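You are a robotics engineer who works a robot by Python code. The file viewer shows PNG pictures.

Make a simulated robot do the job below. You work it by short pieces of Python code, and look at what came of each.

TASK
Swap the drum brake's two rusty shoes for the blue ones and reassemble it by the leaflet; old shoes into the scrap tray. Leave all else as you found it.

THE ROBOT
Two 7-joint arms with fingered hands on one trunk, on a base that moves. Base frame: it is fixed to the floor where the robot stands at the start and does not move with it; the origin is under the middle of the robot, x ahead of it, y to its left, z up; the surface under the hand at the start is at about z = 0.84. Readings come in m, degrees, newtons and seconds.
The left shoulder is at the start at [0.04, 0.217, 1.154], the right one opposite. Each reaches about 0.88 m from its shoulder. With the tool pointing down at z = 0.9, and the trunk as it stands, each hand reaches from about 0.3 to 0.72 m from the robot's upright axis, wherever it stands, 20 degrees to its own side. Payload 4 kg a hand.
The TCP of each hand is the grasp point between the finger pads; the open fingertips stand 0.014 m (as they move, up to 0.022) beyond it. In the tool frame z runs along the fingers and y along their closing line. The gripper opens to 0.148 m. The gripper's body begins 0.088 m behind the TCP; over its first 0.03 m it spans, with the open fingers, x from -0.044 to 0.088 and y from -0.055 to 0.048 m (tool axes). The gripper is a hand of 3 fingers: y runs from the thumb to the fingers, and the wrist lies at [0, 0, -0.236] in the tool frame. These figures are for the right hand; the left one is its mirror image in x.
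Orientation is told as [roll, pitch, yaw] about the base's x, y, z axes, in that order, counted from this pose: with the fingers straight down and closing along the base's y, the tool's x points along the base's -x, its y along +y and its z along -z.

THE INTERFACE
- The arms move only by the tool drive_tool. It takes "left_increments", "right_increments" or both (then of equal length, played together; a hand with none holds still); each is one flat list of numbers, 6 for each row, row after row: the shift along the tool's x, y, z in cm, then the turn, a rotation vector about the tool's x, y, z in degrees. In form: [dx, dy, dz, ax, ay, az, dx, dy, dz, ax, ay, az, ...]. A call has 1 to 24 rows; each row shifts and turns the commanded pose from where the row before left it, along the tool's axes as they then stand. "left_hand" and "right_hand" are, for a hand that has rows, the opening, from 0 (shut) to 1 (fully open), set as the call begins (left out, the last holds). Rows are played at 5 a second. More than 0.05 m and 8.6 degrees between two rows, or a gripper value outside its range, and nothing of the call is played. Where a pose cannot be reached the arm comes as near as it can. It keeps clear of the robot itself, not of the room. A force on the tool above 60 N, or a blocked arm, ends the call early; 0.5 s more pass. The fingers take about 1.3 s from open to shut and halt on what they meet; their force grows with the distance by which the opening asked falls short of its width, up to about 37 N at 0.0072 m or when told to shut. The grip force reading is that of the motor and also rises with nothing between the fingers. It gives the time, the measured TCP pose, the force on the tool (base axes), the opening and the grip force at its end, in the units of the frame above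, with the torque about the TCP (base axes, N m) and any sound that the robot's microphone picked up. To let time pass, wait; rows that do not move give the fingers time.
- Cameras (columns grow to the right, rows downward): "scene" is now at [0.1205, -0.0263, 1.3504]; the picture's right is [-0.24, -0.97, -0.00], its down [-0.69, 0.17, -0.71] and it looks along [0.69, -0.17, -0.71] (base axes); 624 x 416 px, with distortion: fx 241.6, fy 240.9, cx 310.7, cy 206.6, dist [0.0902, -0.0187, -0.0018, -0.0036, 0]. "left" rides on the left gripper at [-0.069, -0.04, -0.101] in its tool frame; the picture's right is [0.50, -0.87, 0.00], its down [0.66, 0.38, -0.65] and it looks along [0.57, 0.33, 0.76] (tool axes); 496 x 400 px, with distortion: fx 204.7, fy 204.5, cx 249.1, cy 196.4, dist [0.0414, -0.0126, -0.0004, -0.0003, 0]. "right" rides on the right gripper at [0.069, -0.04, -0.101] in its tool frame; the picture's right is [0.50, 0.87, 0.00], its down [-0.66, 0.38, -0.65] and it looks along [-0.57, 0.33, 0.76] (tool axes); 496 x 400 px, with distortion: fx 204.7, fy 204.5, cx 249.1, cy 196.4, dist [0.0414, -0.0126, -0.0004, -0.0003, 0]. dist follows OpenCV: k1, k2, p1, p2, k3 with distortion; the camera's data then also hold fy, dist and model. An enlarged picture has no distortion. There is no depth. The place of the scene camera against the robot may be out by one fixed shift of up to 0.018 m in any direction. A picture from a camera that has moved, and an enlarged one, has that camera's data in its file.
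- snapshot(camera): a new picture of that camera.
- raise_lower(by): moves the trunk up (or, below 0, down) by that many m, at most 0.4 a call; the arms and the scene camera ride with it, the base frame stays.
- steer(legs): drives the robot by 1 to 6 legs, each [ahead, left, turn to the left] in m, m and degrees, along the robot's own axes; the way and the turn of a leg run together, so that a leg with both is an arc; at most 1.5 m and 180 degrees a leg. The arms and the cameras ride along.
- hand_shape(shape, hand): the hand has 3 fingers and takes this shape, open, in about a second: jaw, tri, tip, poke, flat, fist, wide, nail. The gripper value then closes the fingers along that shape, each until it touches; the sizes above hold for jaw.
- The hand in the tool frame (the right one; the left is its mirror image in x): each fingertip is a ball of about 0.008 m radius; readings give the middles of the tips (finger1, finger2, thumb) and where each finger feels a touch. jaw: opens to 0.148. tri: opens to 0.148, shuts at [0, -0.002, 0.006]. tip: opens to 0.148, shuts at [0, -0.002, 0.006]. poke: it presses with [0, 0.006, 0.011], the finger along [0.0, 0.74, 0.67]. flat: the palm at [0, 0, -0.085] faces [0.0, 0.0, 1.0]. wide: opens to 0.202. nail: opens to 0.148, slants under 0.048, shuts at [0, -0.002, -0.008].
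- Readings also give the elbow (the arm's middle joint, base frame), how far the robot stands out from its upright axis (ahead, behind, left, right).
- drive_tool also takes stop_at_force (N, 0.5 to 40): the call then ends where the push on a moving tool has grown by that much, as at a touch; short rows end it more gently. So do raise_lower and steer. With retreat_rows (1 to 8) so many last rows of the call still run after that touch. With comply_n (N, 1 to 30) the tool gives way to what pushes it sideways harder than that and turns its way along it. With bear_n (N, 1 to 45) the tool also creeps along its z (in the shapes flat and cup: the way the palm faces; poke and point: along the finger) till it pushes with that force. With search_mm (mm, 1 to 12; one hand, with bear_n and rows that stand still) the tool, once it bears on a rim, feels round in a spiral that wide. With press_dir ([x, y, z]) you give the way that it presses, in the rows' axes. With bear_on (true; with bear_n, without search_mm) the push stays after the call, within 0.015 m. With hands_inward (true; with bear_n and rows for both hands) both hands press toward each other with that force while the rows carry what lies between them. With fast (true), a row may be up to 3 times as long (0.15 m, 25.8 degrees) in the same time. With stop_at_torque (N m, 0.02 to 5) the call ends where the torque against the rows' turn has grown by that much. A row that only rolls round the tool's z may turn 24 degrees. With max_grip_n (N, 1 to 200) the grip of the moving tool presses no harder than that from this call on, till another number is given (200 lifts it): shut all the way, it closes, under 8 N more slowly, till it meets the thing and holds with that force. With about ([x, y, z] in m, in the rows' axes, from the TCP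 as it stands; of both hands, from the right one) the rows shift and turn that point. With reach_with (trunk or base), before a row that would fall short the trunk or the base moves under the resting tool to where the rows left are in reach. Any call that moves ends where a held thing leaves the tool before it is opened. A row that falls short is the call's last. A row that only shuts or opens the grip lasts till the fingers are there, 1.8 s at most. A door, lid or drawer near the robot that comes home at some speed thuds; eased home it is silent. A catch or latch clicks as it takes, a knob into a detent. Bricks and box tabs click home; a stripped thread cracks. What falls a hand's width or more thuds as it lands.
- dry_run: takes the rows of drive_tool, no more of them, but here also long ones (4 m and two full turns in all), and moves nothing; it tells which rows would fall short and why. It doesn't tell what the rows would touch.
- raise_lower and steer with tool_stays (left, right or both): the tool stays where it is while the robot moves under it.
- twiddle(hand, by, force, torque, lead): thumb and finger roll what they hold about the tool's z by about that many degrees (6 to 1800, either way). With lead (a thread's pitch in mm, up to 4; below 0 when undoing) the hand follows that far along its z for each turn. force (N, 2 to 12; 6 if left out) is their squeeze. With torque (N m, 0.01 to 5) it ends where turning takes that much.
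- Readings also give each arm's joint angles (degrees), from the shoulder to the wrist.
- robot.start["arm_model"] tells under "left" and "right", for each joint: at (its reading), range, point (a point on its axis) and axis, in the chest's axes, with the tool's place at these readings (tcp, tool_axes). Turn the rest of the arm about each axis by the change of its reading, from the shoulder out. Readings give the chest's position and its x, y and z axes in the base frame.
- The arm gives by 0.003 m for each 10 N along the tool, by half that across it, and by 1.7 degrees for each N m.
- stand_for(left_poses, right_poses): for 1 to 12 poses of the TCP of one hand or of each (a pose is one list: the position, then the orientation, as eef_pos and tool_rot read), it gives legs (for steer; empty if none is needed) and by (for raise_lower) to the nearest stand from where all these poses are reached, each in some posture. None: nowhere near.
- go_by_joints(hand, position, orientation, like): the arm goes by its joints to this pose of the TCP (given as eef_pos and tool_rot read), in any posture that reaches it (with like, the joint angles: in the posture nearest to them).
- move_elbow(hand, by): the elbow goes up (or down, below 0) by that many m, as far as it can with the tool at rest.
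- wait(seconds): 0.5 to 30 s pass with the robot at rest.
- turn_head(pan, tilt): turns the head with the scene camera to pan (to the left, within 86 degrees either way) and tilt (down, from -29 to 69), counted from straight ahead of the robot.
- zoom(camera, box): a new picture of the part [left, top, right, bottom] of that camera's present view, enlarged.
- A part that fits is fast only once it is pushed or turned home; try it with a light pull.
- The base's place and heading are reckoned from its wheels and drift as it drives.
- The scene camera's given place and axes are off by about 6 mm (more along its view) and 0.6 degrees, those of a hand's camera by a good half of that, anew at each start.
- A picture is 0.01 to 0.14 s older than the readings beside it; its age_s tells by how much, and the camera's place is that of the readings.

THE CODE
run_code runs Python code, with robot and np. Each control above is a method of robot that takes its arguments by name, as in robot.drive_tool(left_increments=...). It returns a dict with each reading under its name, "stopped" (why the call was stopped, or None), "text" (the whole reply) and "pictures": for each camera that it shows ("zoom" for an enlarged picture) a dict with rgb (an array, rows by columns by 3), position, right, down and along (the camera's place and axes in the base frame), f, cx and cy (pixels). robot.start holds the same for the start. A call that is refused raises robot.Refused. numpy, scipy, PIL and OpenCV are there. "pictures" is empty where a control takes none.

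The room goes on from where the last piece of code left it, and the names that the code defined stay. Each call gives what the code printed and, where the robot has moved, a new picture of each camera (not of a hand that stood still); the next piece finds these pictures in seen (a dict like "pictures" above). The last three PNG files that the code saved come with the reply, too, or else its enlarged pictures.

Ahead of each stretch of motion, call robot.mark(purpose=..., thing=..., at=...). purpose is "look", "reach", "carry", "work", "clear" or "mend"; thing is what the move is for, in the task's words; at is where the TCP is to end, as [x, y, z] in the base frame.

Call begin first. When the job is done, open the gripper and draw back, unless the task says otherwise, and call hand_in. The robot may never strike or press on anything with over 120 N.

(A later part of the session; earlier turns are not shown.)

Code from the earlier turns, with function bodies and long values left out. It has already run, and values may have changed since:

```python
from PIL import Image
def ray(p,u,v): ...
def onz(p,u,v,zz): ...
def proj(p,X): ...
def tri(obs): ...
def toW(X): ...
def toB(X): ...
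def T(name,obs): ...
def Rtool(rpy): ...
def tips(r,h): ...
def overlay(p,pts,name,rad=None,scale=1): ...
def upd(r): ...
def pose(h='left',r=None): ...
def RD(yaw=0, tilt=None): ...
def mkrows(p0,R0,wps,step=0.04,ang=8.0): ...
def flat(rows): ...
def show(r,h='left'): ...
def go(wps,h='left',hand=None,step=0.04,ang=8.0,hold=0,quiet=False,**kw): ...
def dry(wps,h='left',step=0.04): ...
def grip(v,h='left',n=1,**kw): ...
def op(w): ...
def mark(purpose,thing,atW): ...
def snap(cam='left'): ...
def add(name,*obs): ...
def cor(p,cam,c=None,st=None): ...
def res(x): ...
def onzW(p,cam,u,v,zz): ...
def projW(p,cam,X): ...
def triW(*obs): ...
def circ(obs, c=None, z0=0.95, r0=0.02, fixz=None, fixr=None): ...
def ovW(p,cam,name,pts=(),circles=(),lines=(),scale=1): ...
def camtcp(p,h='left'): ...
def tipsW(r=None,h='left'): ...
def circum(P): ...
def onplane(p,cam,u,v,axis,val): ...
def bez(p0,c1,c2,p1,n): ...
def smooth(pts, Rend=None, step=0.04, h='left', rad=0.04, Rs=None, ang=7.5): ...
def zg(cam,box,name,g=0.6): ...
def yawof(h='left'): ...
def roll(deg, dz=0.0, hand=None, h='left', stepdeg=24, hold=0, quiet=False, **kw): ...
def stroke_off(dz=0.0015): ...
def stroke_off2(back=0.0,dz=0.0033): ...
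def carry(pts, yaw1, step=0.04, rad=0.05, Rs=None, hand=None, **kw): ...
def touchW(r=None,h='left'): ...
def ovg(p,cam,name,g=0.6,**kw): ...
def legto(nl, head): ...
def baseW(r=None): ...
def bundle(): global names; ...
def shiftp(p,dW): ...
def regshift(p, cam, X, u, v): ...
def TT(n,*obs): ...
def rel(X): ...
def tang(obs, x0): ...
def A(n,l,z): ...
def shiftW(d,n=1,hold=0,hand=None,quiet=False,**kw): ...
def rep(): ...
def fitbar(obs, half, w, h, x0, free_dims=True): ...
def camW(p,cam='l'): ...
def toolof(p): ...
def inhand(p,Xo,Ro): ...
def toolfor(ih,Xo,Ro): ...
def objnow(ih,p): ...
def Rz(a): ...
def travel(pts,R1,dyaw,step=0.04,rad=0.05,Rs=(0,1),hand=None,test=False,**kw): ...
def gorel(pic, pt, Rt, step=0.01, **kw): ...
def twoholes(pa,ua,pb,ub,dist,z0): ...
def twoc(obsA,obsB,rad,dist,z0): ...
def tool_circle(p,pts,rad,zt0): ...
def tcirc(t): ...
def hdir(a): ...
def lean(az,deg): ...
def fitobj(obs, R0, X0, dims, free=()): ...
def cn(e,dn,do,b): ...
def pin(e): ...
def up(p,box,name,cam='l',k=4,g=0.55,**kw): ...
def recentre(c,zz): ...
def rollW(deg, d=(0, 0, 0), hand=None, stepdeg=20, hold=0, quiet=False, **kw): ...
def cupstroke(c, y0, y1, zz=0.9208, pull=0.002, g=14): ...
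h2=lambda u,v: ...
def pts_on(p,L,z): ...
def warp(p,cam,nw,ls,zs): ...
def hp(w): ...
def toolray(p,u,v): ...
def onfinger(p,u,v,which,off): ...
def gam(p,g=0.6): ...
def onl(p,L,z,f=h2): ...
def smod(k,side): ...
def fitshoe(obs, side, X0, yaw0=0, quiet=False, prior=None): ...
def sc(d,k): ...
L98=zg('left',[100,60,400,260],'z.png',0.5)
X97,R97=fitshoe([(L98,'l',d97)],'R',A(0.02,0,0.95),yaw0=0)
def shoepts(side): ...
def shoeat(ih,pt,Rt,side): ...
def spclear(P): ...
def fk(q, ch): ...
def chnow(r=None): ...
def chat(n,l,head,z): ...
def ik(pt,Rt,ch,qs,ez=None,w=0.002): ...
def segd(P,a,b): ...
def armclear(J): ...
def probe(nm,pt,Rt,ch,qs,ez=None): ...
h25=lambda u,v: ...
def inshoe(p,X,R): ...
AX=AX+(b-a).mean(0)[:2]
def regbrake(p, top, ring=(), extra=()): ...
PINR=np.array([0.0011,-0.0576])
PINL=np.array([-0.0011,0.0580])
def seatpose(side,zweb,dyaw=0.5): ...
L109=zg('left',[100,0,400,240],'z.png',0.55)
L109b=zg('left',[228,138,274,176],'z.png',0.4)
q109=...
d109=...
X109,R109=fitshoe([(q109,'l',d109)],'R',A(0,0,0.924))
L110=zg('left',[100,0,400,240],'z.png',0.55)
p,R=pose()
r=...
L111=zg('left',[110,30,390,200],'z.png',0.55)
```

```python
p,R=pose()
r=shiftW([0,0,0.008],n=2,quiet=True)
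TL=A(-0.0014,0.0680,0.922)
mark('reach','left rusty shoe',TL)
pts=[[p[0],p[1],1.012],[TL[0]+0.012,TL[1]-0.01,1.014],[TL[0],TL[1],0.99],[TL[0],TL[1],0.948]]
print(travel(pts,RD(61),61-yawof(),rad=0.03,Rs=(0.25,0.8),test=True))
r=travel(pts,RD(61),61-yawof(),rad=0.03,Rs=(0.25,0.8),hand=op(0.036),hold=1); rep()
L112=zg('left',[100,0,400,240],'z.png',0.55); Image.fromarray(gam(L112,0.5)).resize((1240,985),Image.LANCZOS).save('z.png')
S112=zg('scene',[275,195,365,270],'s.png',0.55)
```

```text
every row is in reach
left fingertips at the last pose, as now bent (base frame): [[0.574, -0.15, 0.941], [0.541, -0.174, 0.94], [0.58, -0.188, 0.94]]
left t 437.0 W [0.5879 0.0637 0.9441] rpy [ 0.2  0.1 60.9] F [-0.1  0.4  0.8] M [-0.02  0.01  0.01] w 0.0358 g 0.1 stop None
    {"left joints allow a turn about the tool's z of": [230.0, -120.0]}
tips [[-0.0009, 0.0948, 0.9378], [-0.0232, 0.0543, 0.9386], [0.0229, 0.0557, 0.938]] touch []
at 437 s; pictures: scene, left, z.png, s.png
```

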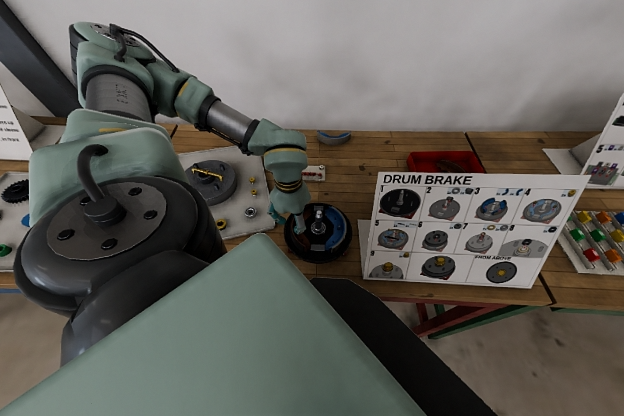

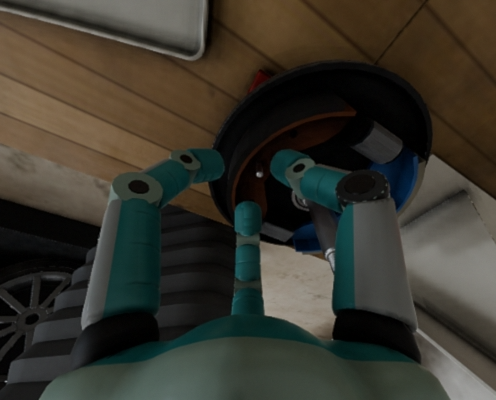

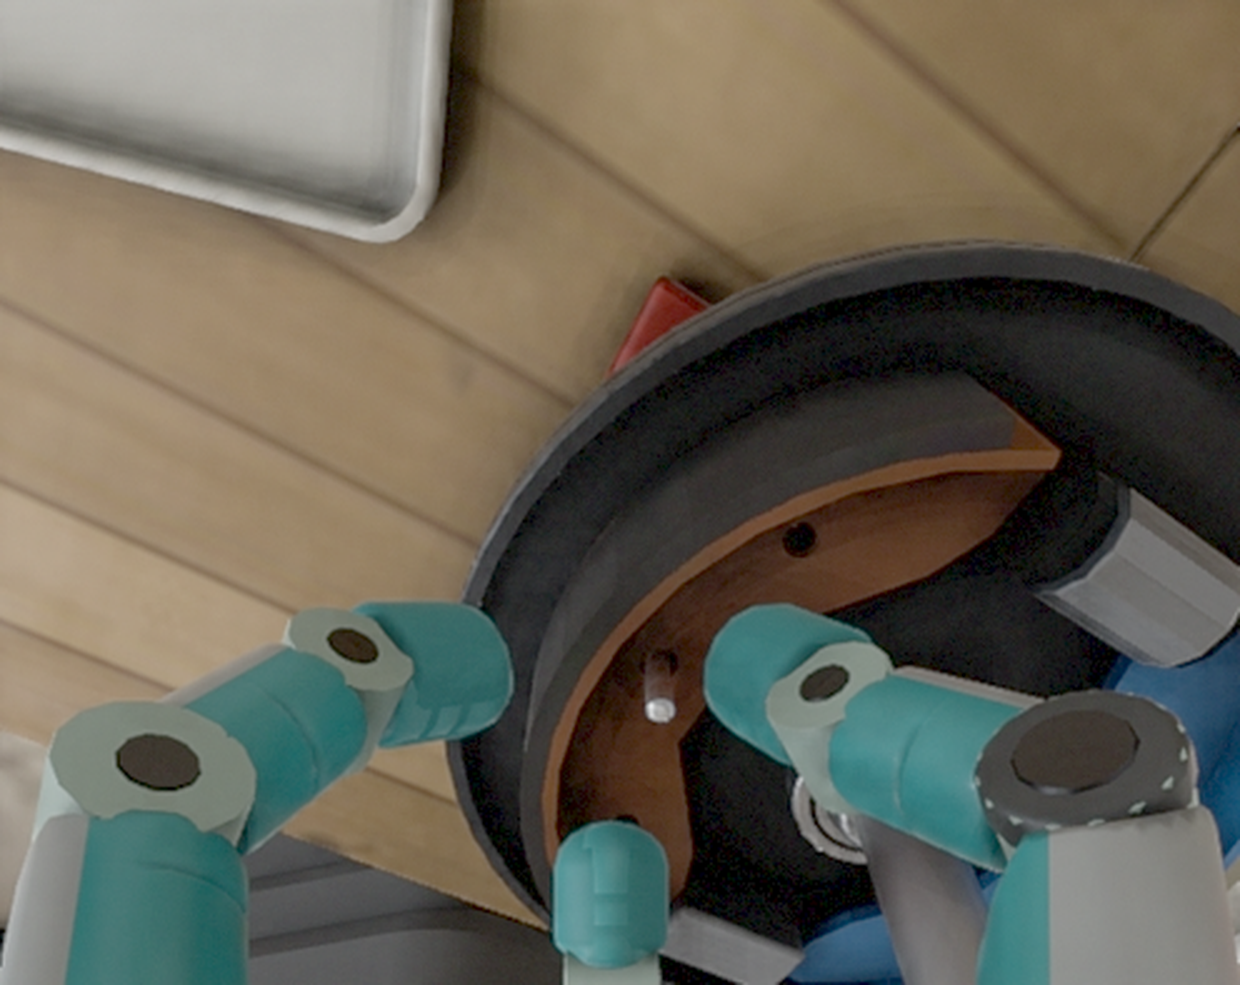

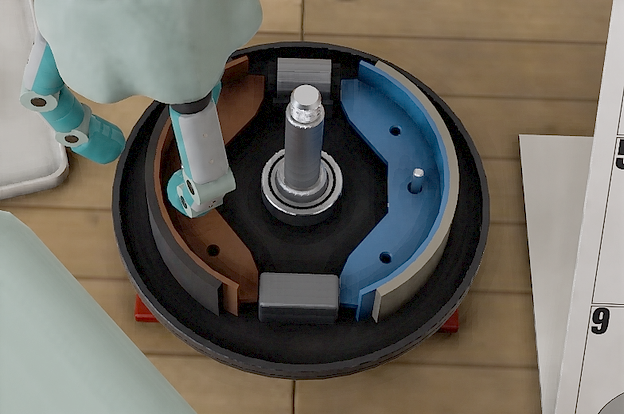

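```python
q=shiftp(L112,regshift(L112,'l',A(*PINL,0.921),*h25(660,711))); p0,_=toolof(q); print('tool',rel(p0),'strut hole',rel(onzW(q,'l',*h25(799,539),0.905)))
print('blue holes',rel(pts_on(S112,[(2*395,2*131),(2*385,2*258),(2*415.5,2*187)],0.905)).tolist())
d=A(-0.0014,0.0680,0.9222)-p0; print(d)
r=shiftW([d[0],d[1],-0.01],n=2,quiet=True)
r=shiftW([0,0,d[2]+0.01],n=3,stop_at_force=4); rep()
r=shiftW([0,0.0015,0],n=1,hand=0.0,max_grip_n=4,hold=6); rep()
```

```text
tool [-0.0017  0.0686  0.9454] strut hole [0.0336 0.0501 0.905 ]
blue holes [[0.0335, -0.0468, 0.905], [-0.0408, -0.0419, 0.905], [0.0003, -0.0572, 0.905]]
[ 0.0003 -0.0006 -0.0232]
left t 438.9 W [0.5871 0.0627 0.9211] rpy [ 0.2  0.  60.7] F [ 0.5 -0.5 -0.1] M [0.01 0.01 0.02] w 0.0358 g 0.1 stop None
    {"left joints allow a turn about the tool's z of": [230.0, -120.0]}
tips [[-0.0015, 0.0938, 0.9148], [-0.024, 0.0534, 0.9155], [0.0221, 0.0546, 0.915]] touch []
left t 440.7 W [0.5873 0.0644 0.9211] rpy [ 0.2  0.  60.7] F [-0.8  0.2 -0.5] M [ 0.01  0.03 -0.03] w 0.0044 g 2.3 stop None
    {'left_mean force': [-0.12, 0.07, 0.05], 'left_touch': [[-0.009, 0.0056, 0.0046], [0.0038, 0.0024, 0.0056], [-0.0019, -0.006, 0.0057]], 'right_mean force': [0.12, 0.15, -0.01], "left joints allow a turn about the tool's z of": [230.0, -120.0]}
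tips [[-0.0015, 0.0849, 0.9157], [-0.0069, 0.0649, 0.9151], [0.0055, 0.0659, 0.9162]] touch [[-0.0016, 0.0801, 0.9165], [-0.0051, 0.0674, 0.9155], [0.0051, 0.0683, 0.9154]]
at 441 s; pictures: scene, left
```

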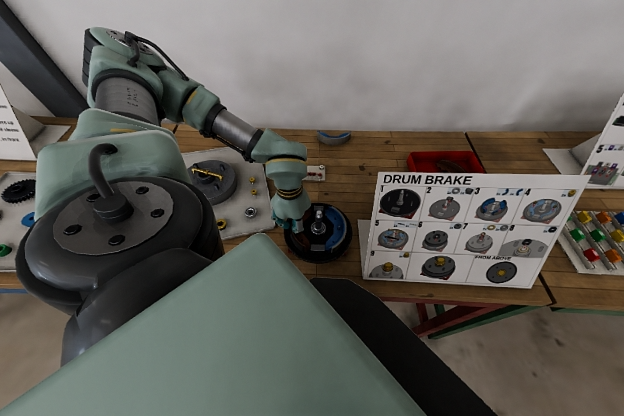

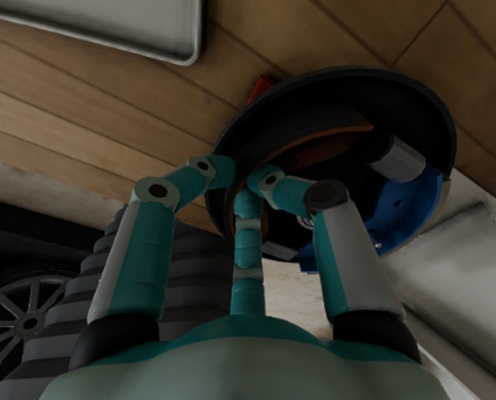

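```python
r=shiftW([0,0,-0.0025],n=2,stop_at_force=7,quiet=True)
r=grip(0.0,n=2,max_grip_n=30); rep()
BIN2=np.array([0.79,-0.385,0.874])
mark('carry','left rusty shoe',BIN2)
r=shiftW([0,0,0.022],n=5,stop_at_force=12); rep()
if not r['stopped']:
    r=go([(pose()[0]+[0.002,0.004,0.026],None,0.011)],hold=1); rep()
L113=zg('left',[130,40,430,290],'z.png',0.55); Image.fromarray(gam(L113,0.5)).resize((1240,985),Image.LANCZOS).save('z.png')
S113=zg('scene',[265,180,355,265],'s.png',0.55); Image.fromarray(gam(S113,0.5)).resize((1248,828),Image.LANCZOS).save('s.png')
```

```text
left t 442.3 W [0.587  0.0637 0.92  ] rpy [ 0.2 -0.1 60.7] F [-0.2  2.3  0.2] M [ 0.06  0.02 -0.02] w 0.0019 g 22.4 stop None
    {'left_mean force': [0.43, 1.52, 0.44], 'left_touch': [[-0.0095, 0.005, 0.0065], None, None], 'right_mean force': [-0.11, 0.17, 0.01], "left joints allow a turn about the tool's z of": [230.0, -120.0]}
tips [[-0.0017, 0.0841, 0.9147], [-0.0039, 0.0668, 0.9161], [0.0018, 0.0676, 0.9164]] touch [[-0.0012, 0.0796, 0.9135]]
left t 443.7 W [0.5876 0.0629 0.9418] rpy [ 0.1  0.  60.7] F [ 0.   0.8 -1.8] M [0.05 0.01 0.  ] w 0.0028 g 30.3 stop None
    {'left_touch': [[-0.0089, 0.0052, 0.0071], None, None], "left joints allow a turn about the tool's z of": [230.0, -120.0]}
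tips [[-0.001, 0.0833, 0.9365], [-0.0032, 0.0659, 0.9379], [0.0025, 0.0667, 0.9382]] touch [[-0.001, 0.0783, 0.9347]]
left t 444.8 W [0.5902 0.0682 0.9679] rpy [ 0.1  0.  60.7] F [ 0.4 -0.7 -1.8] M [ 0.04 -0.05 -0.02] w 0.0028 g 29.7 stop None
    {'left_touch': [[-0.0094, 0.0047, 0.0062], None, None], "left joints allow a turn about the tool's z of": [220.0, -120.0]}
tips [[0.0015, 0.0886, 0.9626], [-0.0007, 0.0713, 0.964], [0.005, 0.0721, 0.9643]] touch [[0.0022, 0.0838, 0.9617]]
at 445 s; pictures: scene, left, z.png, s.png
```

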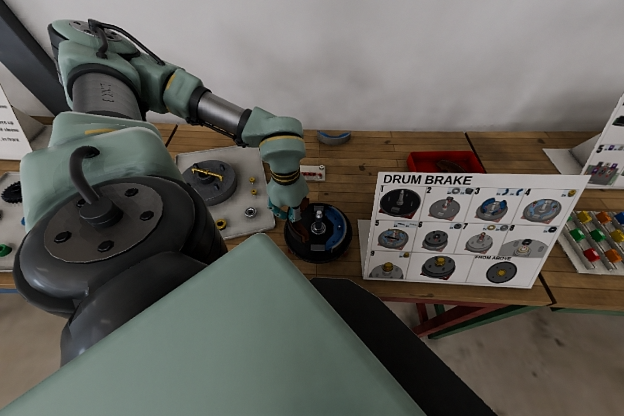

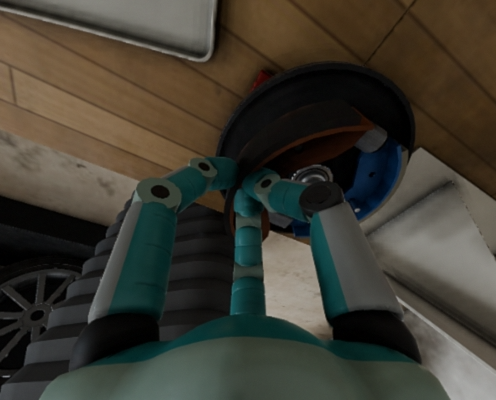

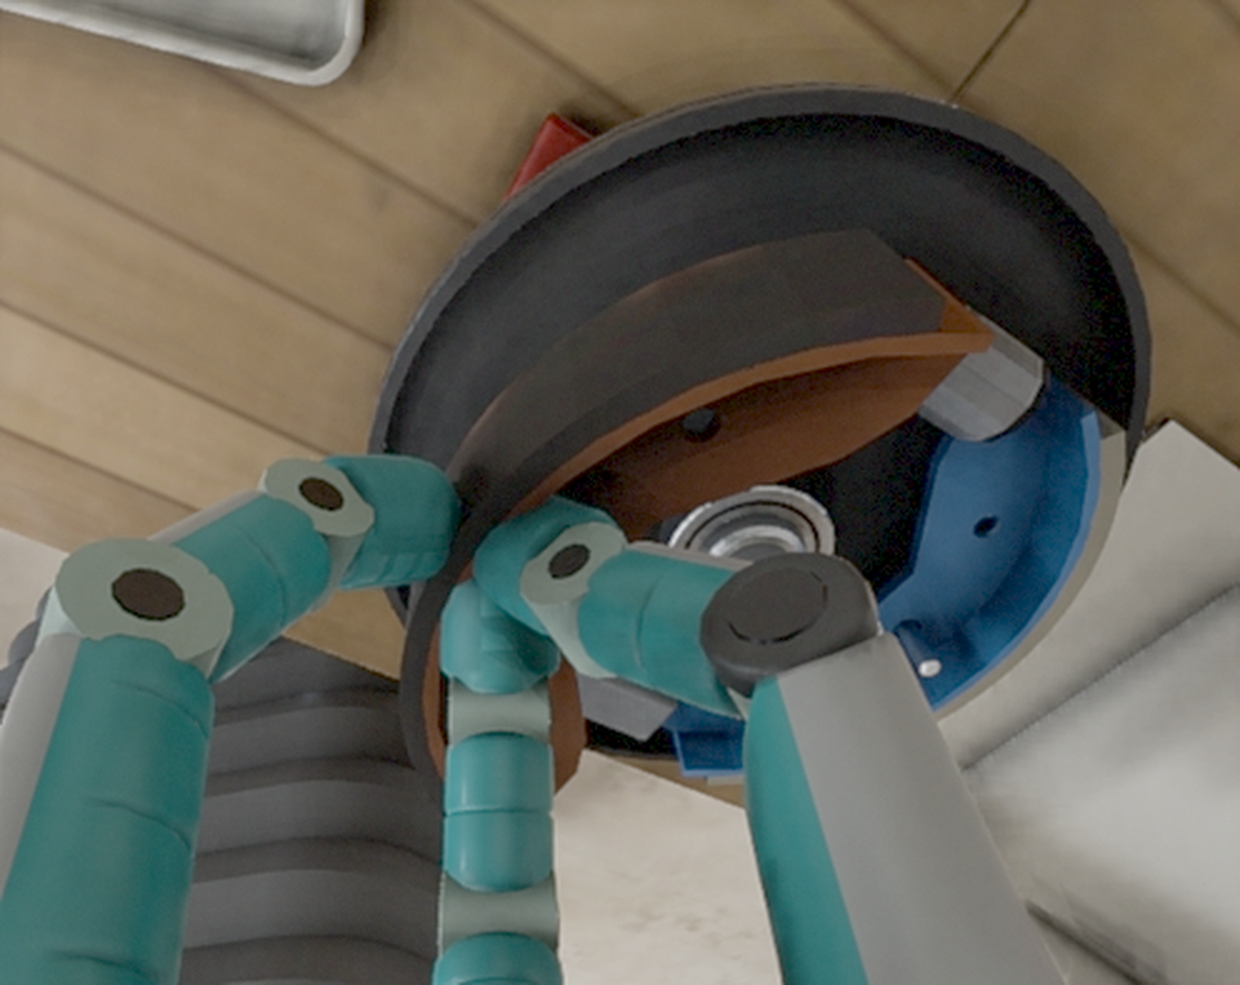

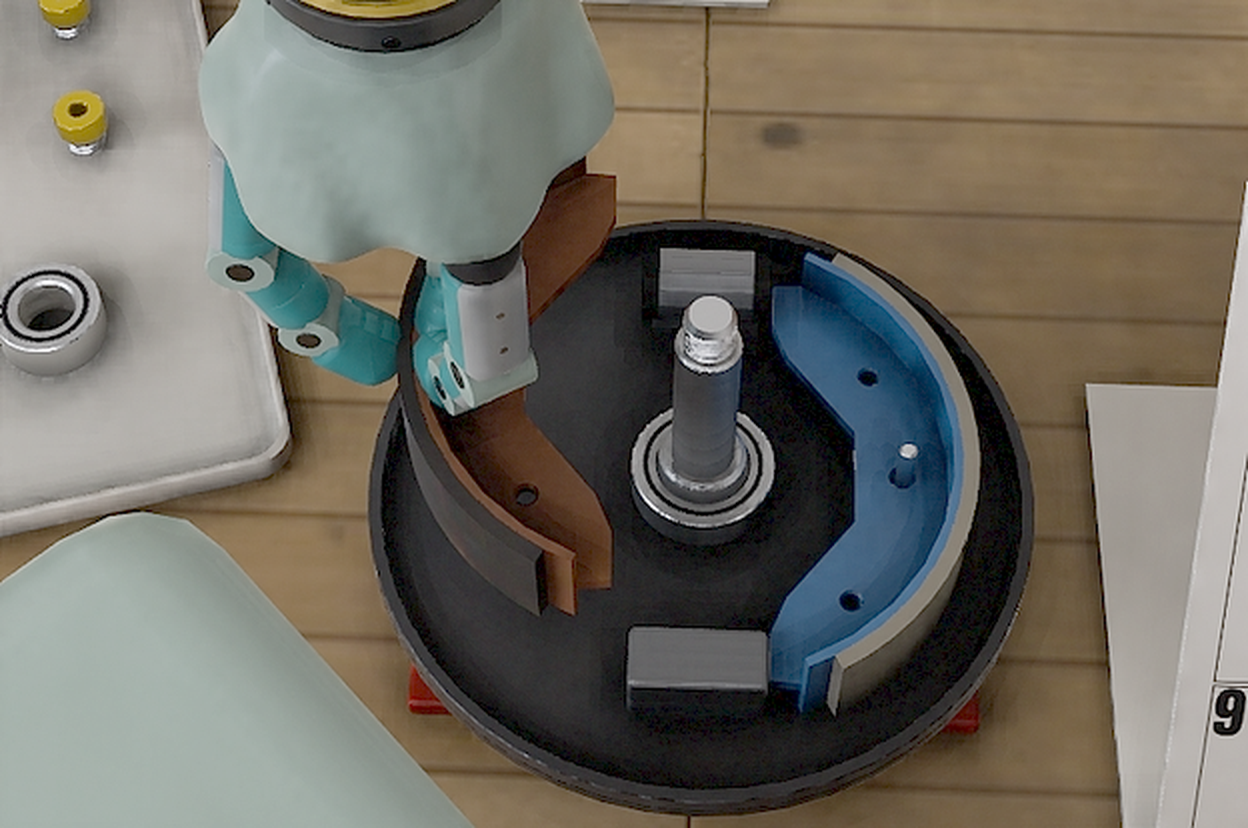

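```python
IH2=(np.zeros(3),np.eye(3))
d113=sc(dict(spring=(526,494),r1=(573,551),e1=(611,588),e2=(616,176),k1=(598,497)),2.0)
X113,R113=fitshoe([(S113,'s',d113),(L113,'l',sc(dict(strut=(701,422),r2=(986,352)),2.5))],'L',A(0,0.004,0.953),prior=lambda x:x[3:5]*100)
IH2=inhand(L113,X113,R113)
p,R=pose()
pts=[[0.63,0.075,0.99],[0.72,0.06,1.0],[0.795,-0.10,1.0]]
print(travel(pts,RD(75),14,rad=0.05,Rs=(0.3,1),test=True))
r=travel(pts,RD(75),14,rad=0.05,Rs=(0.3,1),step=0.035); rep()
if not r['stopped'] and r['left_gripper_force']>20:
    leg=legto([0.14,-0.05],-90); print(leg)
    r=upd(robot.steer(legs=[leg],tool_stays='left')); show(r); print(baseW(),toW(r['left_elbow']),r['left_joint angles'],chnow()[0])
```

```text
origin [0.0046 0.0053 0.9504] rot [ 0.3 -0.8  1.8] mid hole [0.0027 0.0632 0.9507] res [1.3, -0.1, 1.4, 2.4, -1.2, -3.3, 3.3, -0.2, -1.7, -1.6, -1.2, 0.2, -1.4, -0.2, 0.5, -1.3]
every row is in reach
left fingertips at the last pose, as now bent (base frame): [[0.695, -0.385, 0.995], [0.691, -0.402, 0.997], [0.697, -0.403, 0.997]]
left t 447.4 W [ 0.7935 -0.0993  1.0012] rpy [ 0.   0.2 75.3] F [ 0.5 -0.1 -2. ] M [ 0.02 -0.02  0.  ] w 0.0028 g 29.6 stop None
    {'left_touch': [[-0.0089, 0.0059, 0.0058], None, None], "left joints allow a turn about the tool's z of": [200.0, -160.0]}
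tips [[0.2009, -0.0795, 0.9959], [0.2032, -0.0968, 0.9973], [0.2086, -0.0946, 0.9976]] touch [[0.2016, -0.0841, 0.9954]]
[0.056155360782553766, -0.015758957247845776, -45.30000000000001]
left t 454.5 W [ 0.7937 -0.0999  1.0012] rpy [-0.2  0.2 75.1] F [ 0.5 -0.8 -2.5] M [ 0.03 -0.02  0.03] w 0.0028 g 30.5 stop None
    {'left_touch': [[-0.0092, 0.0052, 0.0063], None, None]}
[  0.1424  -0.0533 -90.2   ] [0.6493 0.1297 1.3136] [88.7, 132.6, -104.5, 106.4, -119.7, 88.8, 23.3] [ 0.1434 -0.0555  1.314 ]
at 454 s; pictures: scene, right, left
```

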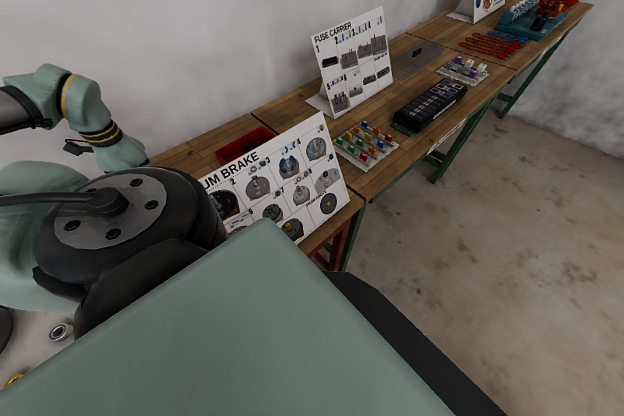

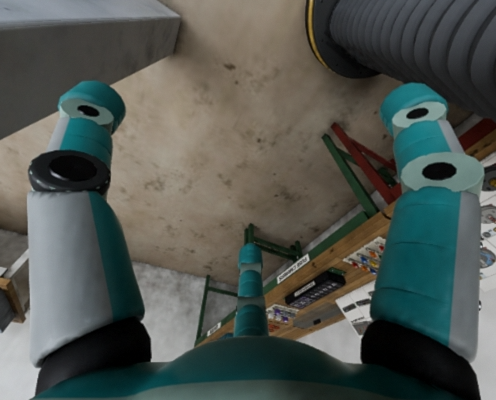

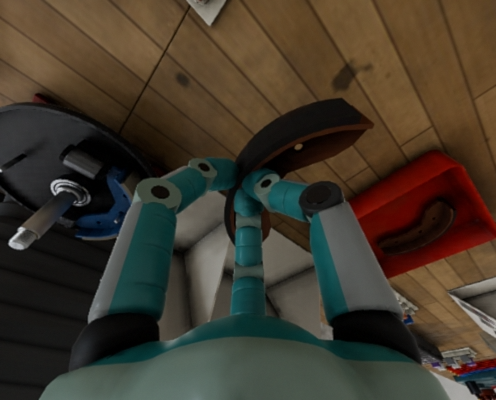

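```python
leg=legto([0.188,-0.065],-90); print(leg)
r=upd(robot.steer(legs=[leg])); show(r); print(baseW())
if not r['stopped']:
    pts=[[0.825,-0.33,0.99],[0.812,-0.382,0.945]]
    print(travel(pts,RD(75),0,rad=0.05,test=True))
    r=travel(pts,RD(75),0,rad=0.05,step=0.038); print(toW(r['left_elbow']),r['left_joint angles'],armclear(fk(r['left_joint angles'],chnow())[2]))
L114=snap('left'); Image.fromarray(gam(L114,0.45)).resize((1240,1000),Image.LANCZOS).save('z.png')
```

```text
[0.01161574456327329, 0.04565804443559224, 0.19999999999998863]
left t 456.2 W [ 0.8389 -0.1084  1.0012] rpy [-0.2  0.2 75.4] F [ 0.3 -0.7 -2.2] M [0.05 0.02 0.03] w 0.0028 g 29.4 stop None
    {'left_touch': [[-0.0088, 0.0054, 0.0051], None, None]}
[  0.1898  -0.0644 -90.1   ]
every row is in reach
left fingertips at the last pose, as now bent (base frame): [[0.599, -0.653, 0.939], [0.595, -0.669, 0.941], [0.601, -0.67, 0.941]]
left t 459.3 W [ 0.8105 -0.3825  0.9462] rpy [ 0.   0.  74.8] F [-0.1  0.2 -2.3] M [ 0.02 -0.   -0.03] w 0.0028 g 29.7 stop None
    {'left_touch': [[-0.0087, 0.0055, 0.0057], None, None], "left joints allow a turn about the tool's z of": [220.0, -120.0]}
[ 0.7693 -0.1276  1.2999] [90.8, 90.4, -115.4, 88.4, -111.1, 77.1, 50.8] 0.194
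at 459 s; pictures: scene, right, left, z.png
```

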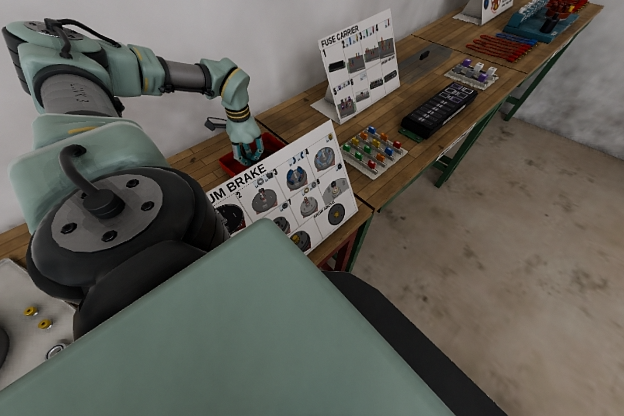

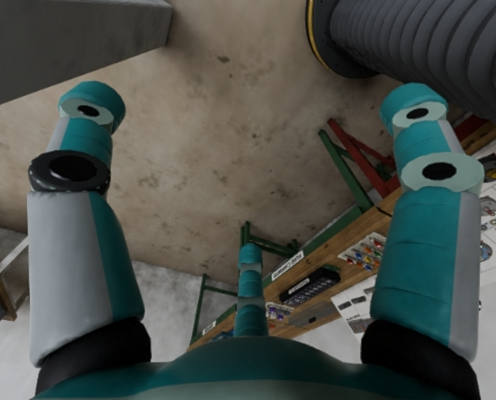

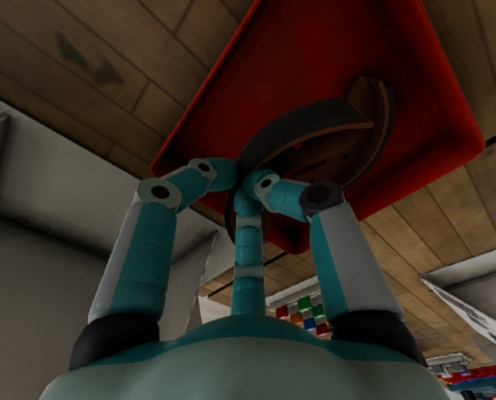

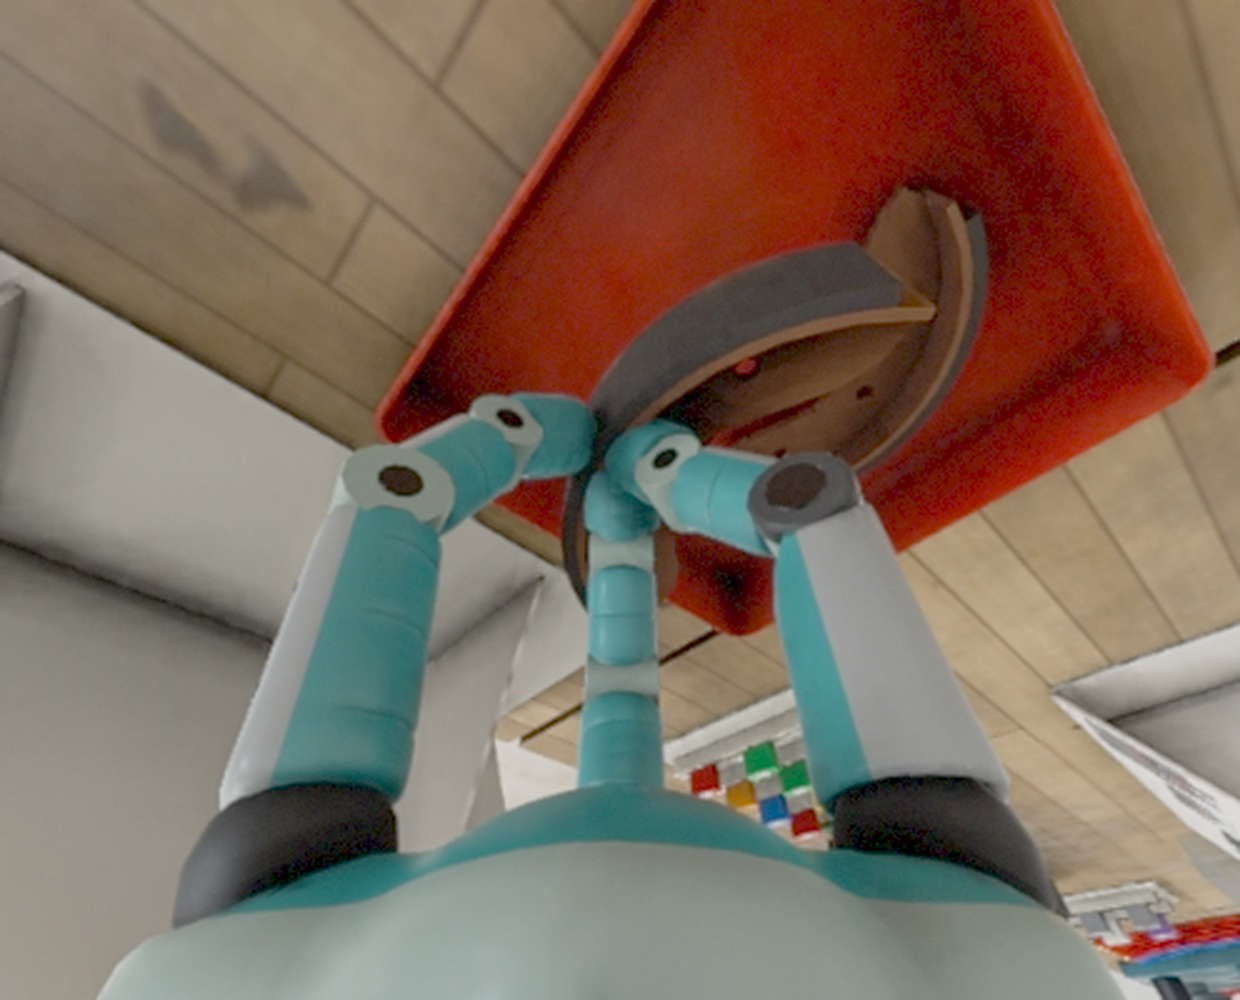

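```python
print('rim',onl(L114,[(378,418),(643,0),(1210,370),(1050,0),(745,634),(490,503)],0.887,h25).round(3).tolist())
Xa,Ra_=fitshoe([(L114,'l',sc(dict(strut=(864,393),mid=(780,452),r2=(950,207),e2=(925,195)),2.5))],'R',[0.84,-0.42,0.856],yaw0=26,prior=lambda x:np.r_[x[3:5]*500,(x[2]-0.857)*2000])
Pa=Xa+shoepts('R')@Ra_.T
P=shoeat(IH2,*toolof(L114),'L'); print(P.min(0).round(3),P.max(0).round(3),Pa.min(0).round(3),Pa.max(0).round(3))
from scipy.spatial.distance import cdist
print('gap',cdist(P[:,:2],Pa[:,:2]).min())
```

```text
rim [[0.735, -0.333, 0.887], [0.882, -0.322, 0.887], [0.954, -0.528, 0.887], [0.947, -0.388, 0.887], [0.748, -0.543, 0.887], [0.729, -0.387, 0.887]]
origin [ 0.2573 -0.3967  0.8596] rot [ -0.2   0.  -27.2] mid hole [ 0.2561 -0.4547  0.8599] res [-0.0, -21.5, 8.0, -17.7, -1.3, 16.4, -4.6, 9.1, -1.9, 0.2, 5.3]
[ 0.752 -0.446  0.91 ] [ 0.894 -0.368  0.944] [ 0.772 -0.482  0.843] [ 0.918 -0.421  0.875]
gap 0.00039075269333301076
at 459 s; pictures: none, as the robot has not moved
```

```python
L115=zg('left',[270,50,420,200],'z.png',0.4); Image.fromarray(gam(L115,0.4)).resize((1240,985),Image.LANCZOS).save('z.png')
Pa=shoeat(inhand(L98,X97,R97),np.array([0.874,-0.483,0.8733]),RD(165,lean(135,5)),'R')
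ovg(L115,'l','z2.png',0.4,pts=Pa[Pa[:,2]>0.85][::2],scale=2)
print('gap',cdist(P[:,:2],Pa[:,:2]).min())
for dx,dy,dyaw in ((-0.005,0,0),(-0.005,0,10),(-0.008,0,15),(-0.005,0.002,20)):
    pt,Rt=toolof(L114); Q=shoeat(IH2,pt+[dx,dy,0],Rz(dyaw)@Rt,'L'); print(dx,dy,dyaw,cdist(Q[:,:2],Pa[:,:2]).min().round(4),Q.min(0).round(3),Q.max(0).round(3))
```

```text
gap 0.012792266217349895
-0.005 0 0 0.0157 [ 0.747 -0.446  0.91 ] [ 0.889 -0.368  0.944]
-0.005 0 10 0.0246 [ 0.757 -0.454  0.91 ] [ 0.89  -0.363  0.944]
-0.008 0 15 0.0211 [ 0.76  -0.457  0.91 ] [ 0.886 -0.36   0.944]
-0.005 0.002 20 0.0146 [ 0.767 -0.457  0.91 ] [ 0.889 -0.355  0.944]
at 459 s; pictures: z.png, z2.png
```

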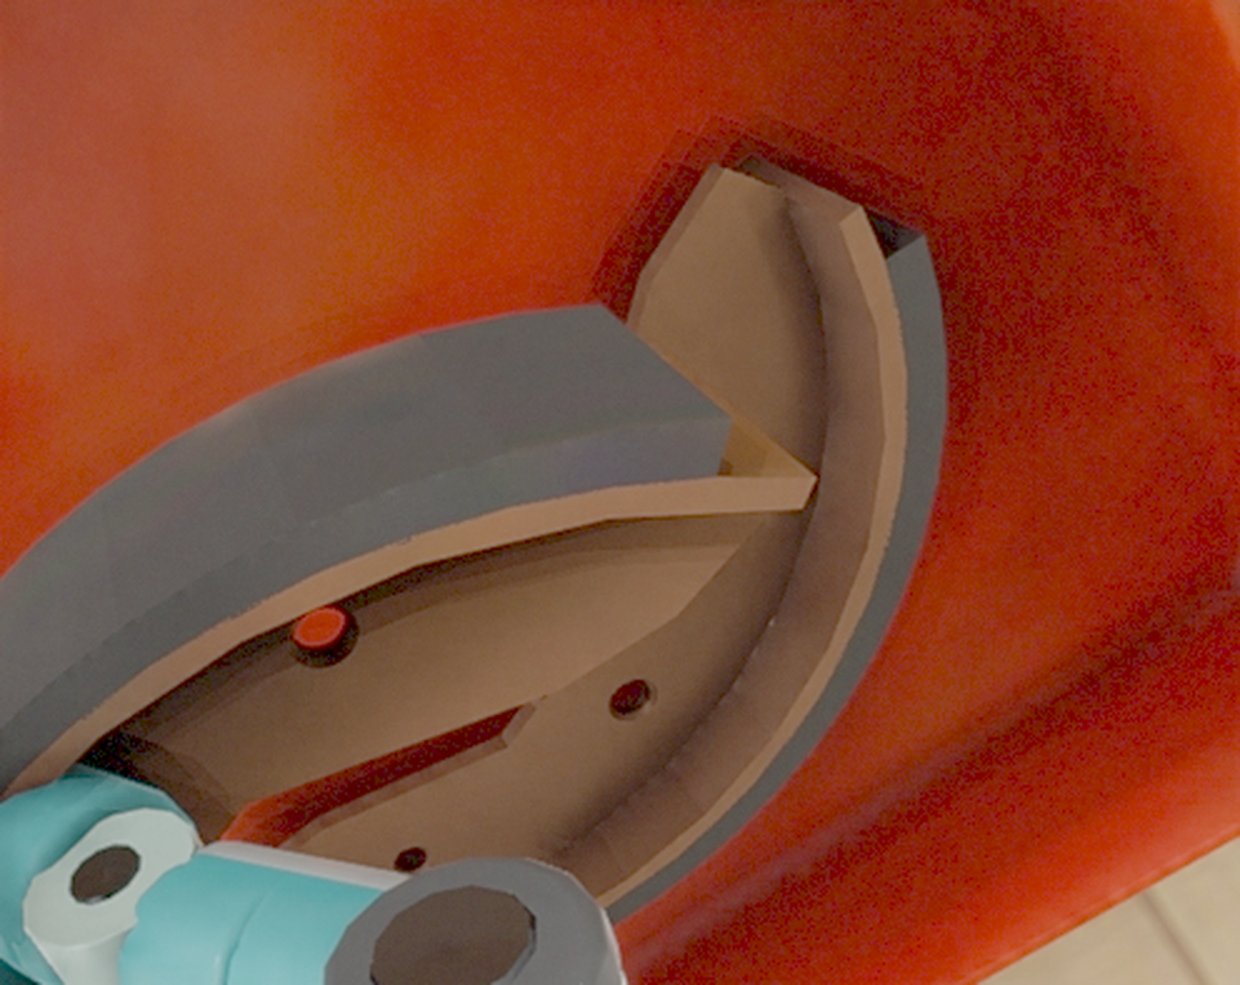

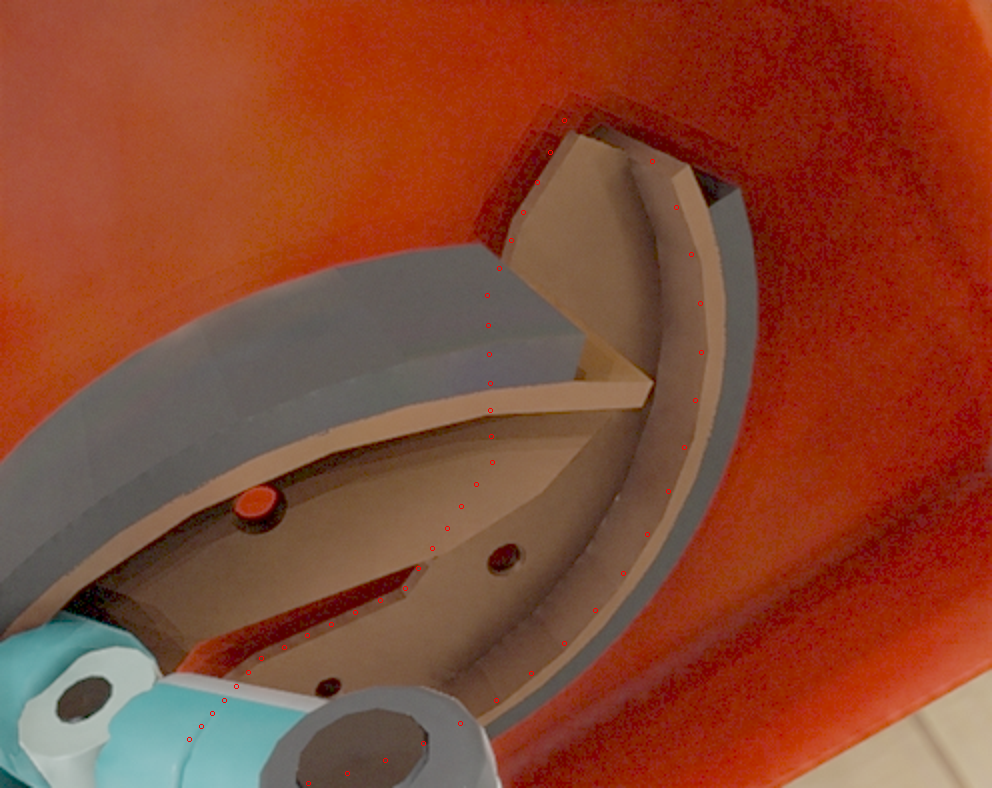

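```python
p,R=pose()
r=go([(p+[-0.004,0,-0.022],Rz(5)@R,0.022),(p+[-0.004,0,-0.058],Rz(5)@R,0.018)],quiet=True)
r=shiftW([0,0,-0.018],n=9,stop_at_force=2.5); rep()
```

```text
left t 462.9 W [ 0.8069 -0.3833  0.8741] rpy [-0.2 -0.2 79.9] F [-0.9 -0.1  0. ] M [ 0.03  0.02 -0.02] w 0.0028 g 29.8 stop stopped in row 9 (left hand): the force on the tool changed by as much as was asked; the commanded pose now lies on the row's line, as far along as the tool got
    {'left_touch': [[-0.009, 0.0056, 0.006], None, None], "left joints allow a turn about the tool's z of": [230.0, -110.0], 'stopped in row 9 (left hand)': "the force on the tool changed by as much as was asked; the commanded pose now lies on the row's line, as far along as the tool got"}
tips [[0.2129, -0.3655, 0.8684], [0.2169, -0.381, 0.8702], [0.222, -0.3784, 0.8705]] touch [[0.2145, -0.3684, 0.8681]]
at 463 s; pictures: scene, left
```

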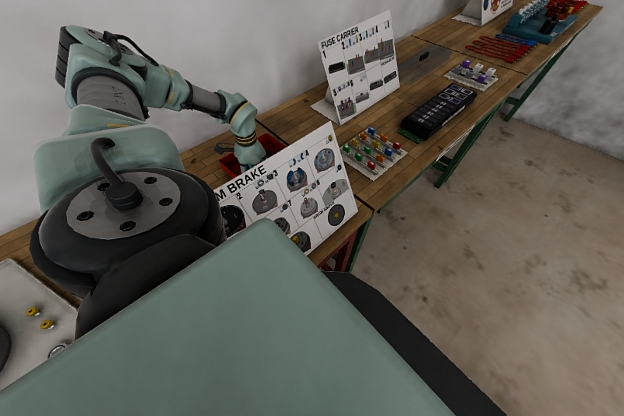

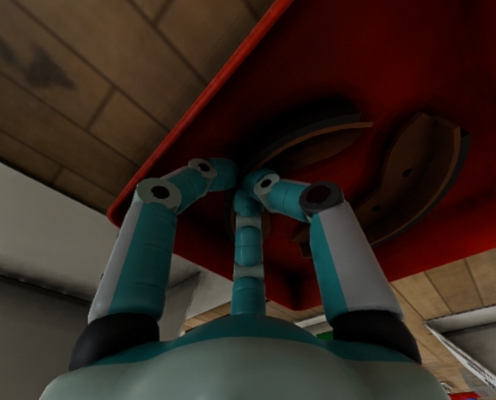

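```python
p,R=pose()
mark('clear','left rusty shoe',p+[0,0,0.05])
r=shiftW([0,0,0.002],n=1,hand=op(0.024),hold=2); rep()
B1=np.array([1.029,-0.051,0.870]); RB1=RD(30,lean(180,3))
mark('reach','left blue shoe',B1)
p,R=pose()
pts=[[p[0],p[1],0.945],[0.92,-0.20,0.99],[B1[0],B1[1],0.99]]
print(travel(pts,RB1,-50,rad=0.05,Rs=(0.2,1),test=True))
r=travel(pts,RB1,-50,rad=0.05,Rs=(0.2,1),step=0.038,hand=op(0.036)); print(toW(r['left_elbow']),r['left_joint angles'],chnow()[0],armclear(fk(r['left_joint angles'],chnow())[2]))
ch=chnow(); ch2=(ch[0]-[0,0,0.085],ch[1]); print('after lowering',armclear(fk(r['left_joint angles'],ch2)[2]))
probe('g',B1-[0,0,0.003],RB1,ch2,np.array(r['left_joint angles']))
L116=zg('left',[150,20,350,160],'z.png',0.55); Image.fromarray(gam(L116,0.5)).resize((1240,985),Image.LANCZOS).save('z.png')
```

```text
left t 464.6 W [ 0.8067 -0.3816  0.8765] rpy [-0.3 -0.1 79.9] F [ 0.1 -0.1 -0.1] M [-0.01  0.02 -0.01] w 0.0249 g 0.0 stop None
    {'left_mean force': [-0.23, -0.18, -0.45], 'right_mean force': [0.0, 0.2, 0.35], "left joints allow a turn about the tool's z of": [230.0, -110.0]}
tips [[0.2118, -0.3572, 0.8701], [0.2056, -0.392, 0.8703], [0.2381, -0.3793, 0.8712]] touch []
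every row is in reach
left fingertips at the last pose, as now bent (base frame): [[0.945, -0.435, 0.983], [0.909, -0.44, 0.981], [0.931, -0.468, 0.983]]
left t 468.0 W [ 1.0287 -0.0496  0.9894] rpy [-1.3 -2.  30.3] F [ 0.3 -0.3  0.1] M [-0.05 -0.01  0.02] w 0.0358 g 0.0 stop None
    {"left joints allow a turn about the tool's z of": [100.0, -240.0]}
[0.7559 0.0028 1.3005] [89.7, 111.5, -117.0, 42.2, -93.2, 82.5, -66.0] [ 0.1893 -0.067   1.314 ] 0.223
after lowering 0.15
g err 0.0 q [  99.  111. -127.   41.  -93.   78.  -64.] elbow [0.758 0.001 1.193] leaf 0.139
at 468 s; pictures: scene, left, z.png
```

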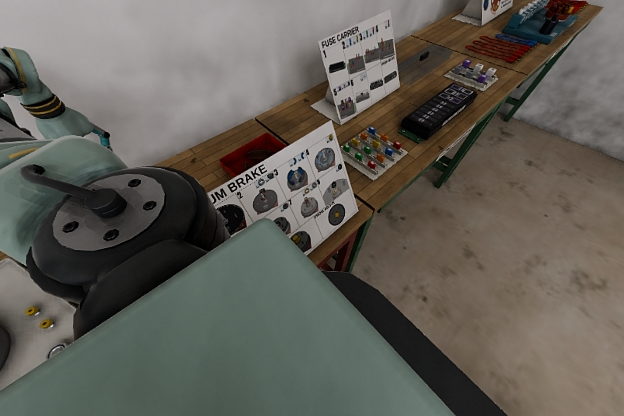

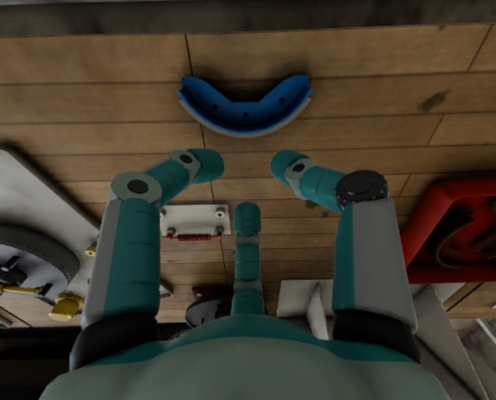

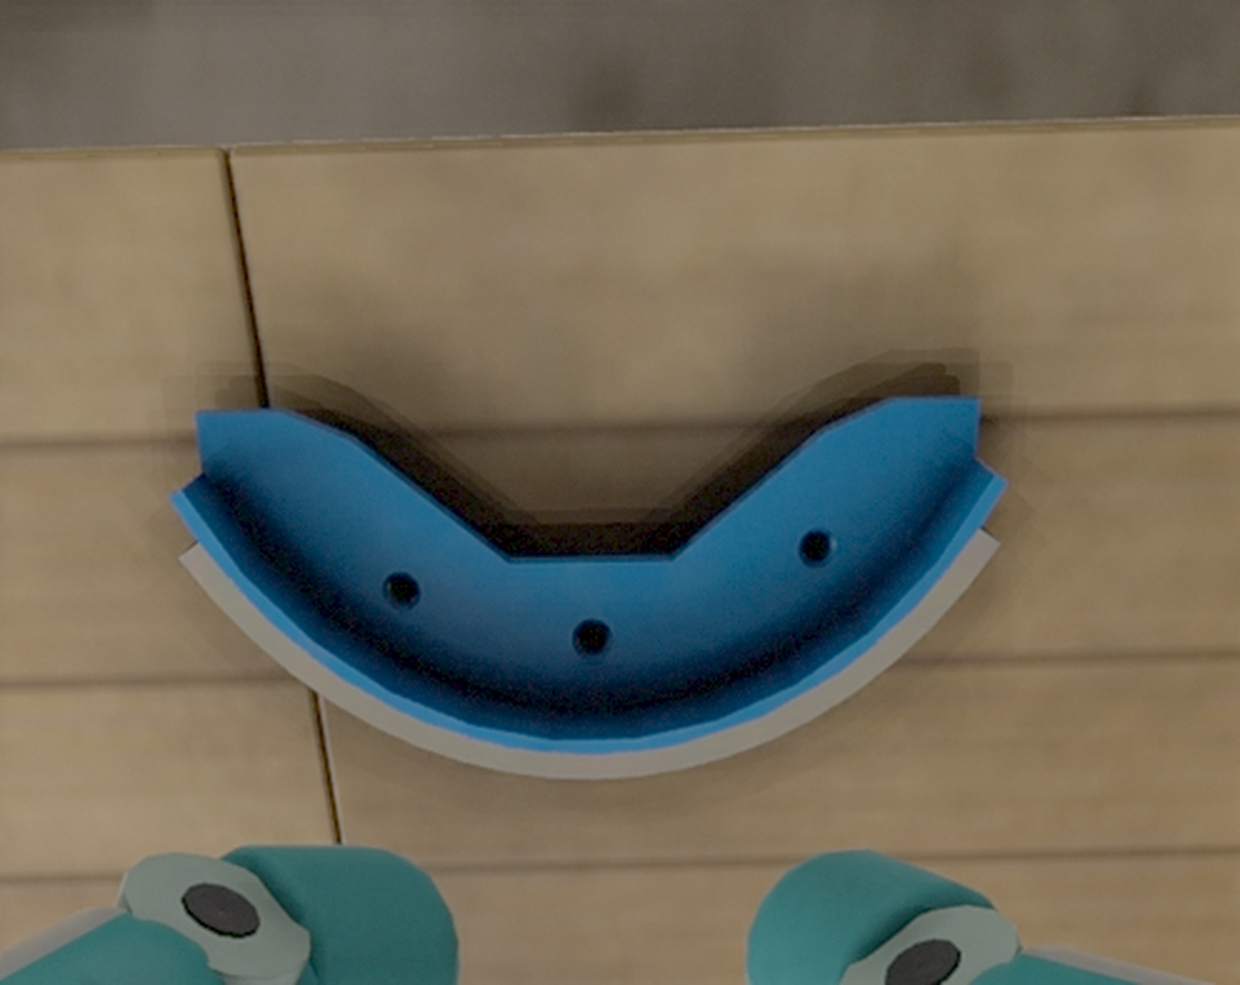

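```python
d116=sc(dict(strut=(402,591),mid=(592,638),spring=(816,547),c1=(675,558),c2=(511,562),o2=(171,497),o1=(1006,484),e2=(197,412),e1=(979,399)),2.5)
X116,R116=fitshoe([(L116,'l',d116)],'L',[1.095,-0.052,0.855],yaw0=90,prior=lambda x:x[3:5]*200); print(X116)
r=upd(robot.raise_lower(by=-0.088)); show(r); print(toW(r['left_elbow']),r['left_joint angles'],chnow()[0],armclear(fk(r['left_joint angles'],chnow())[2]))
L117=zg('left',[110,60,390,220],'z.png',0.55); Image.fromarray(gam(L117,0.5)).resize((1240,985),Image.LANCZOS).save('z.png')
```

```text
origin [ 0.5058 -0.0426  0.8547] rot [ 0. -0.  1.] mid hole [ 0.4478 -0.0436  0.8546] res [0.8, -1.1, 0.3, 0.6, 0.6, -0.4, -1.1, 0.2, -0.5, -0.4, -0.1, -0.4, 0.1, -0.7, -0.3, 1.1, 0.2, 1.1, 0.1, -0.1]
[ 1.0942 -0.0478  0.8547]
left t 469.7 W [ 1.0287 -0.0503  0.9007] rpy [-1.3 -2.  30.3] F [ 0.1 -0.5  0.5] M [ 0.01 -0.02  0.  ] w 0.0358 g 0.0 stop None
[0.7528 0.0061 1.2124] [90.5, 111.9, -116.3, 42.7, -95.1, 83.1, -65.7] [ 0.1888 -0.0658  1.2251] 0.148
at 470 s; pictures: scene, right, left, z.png
```

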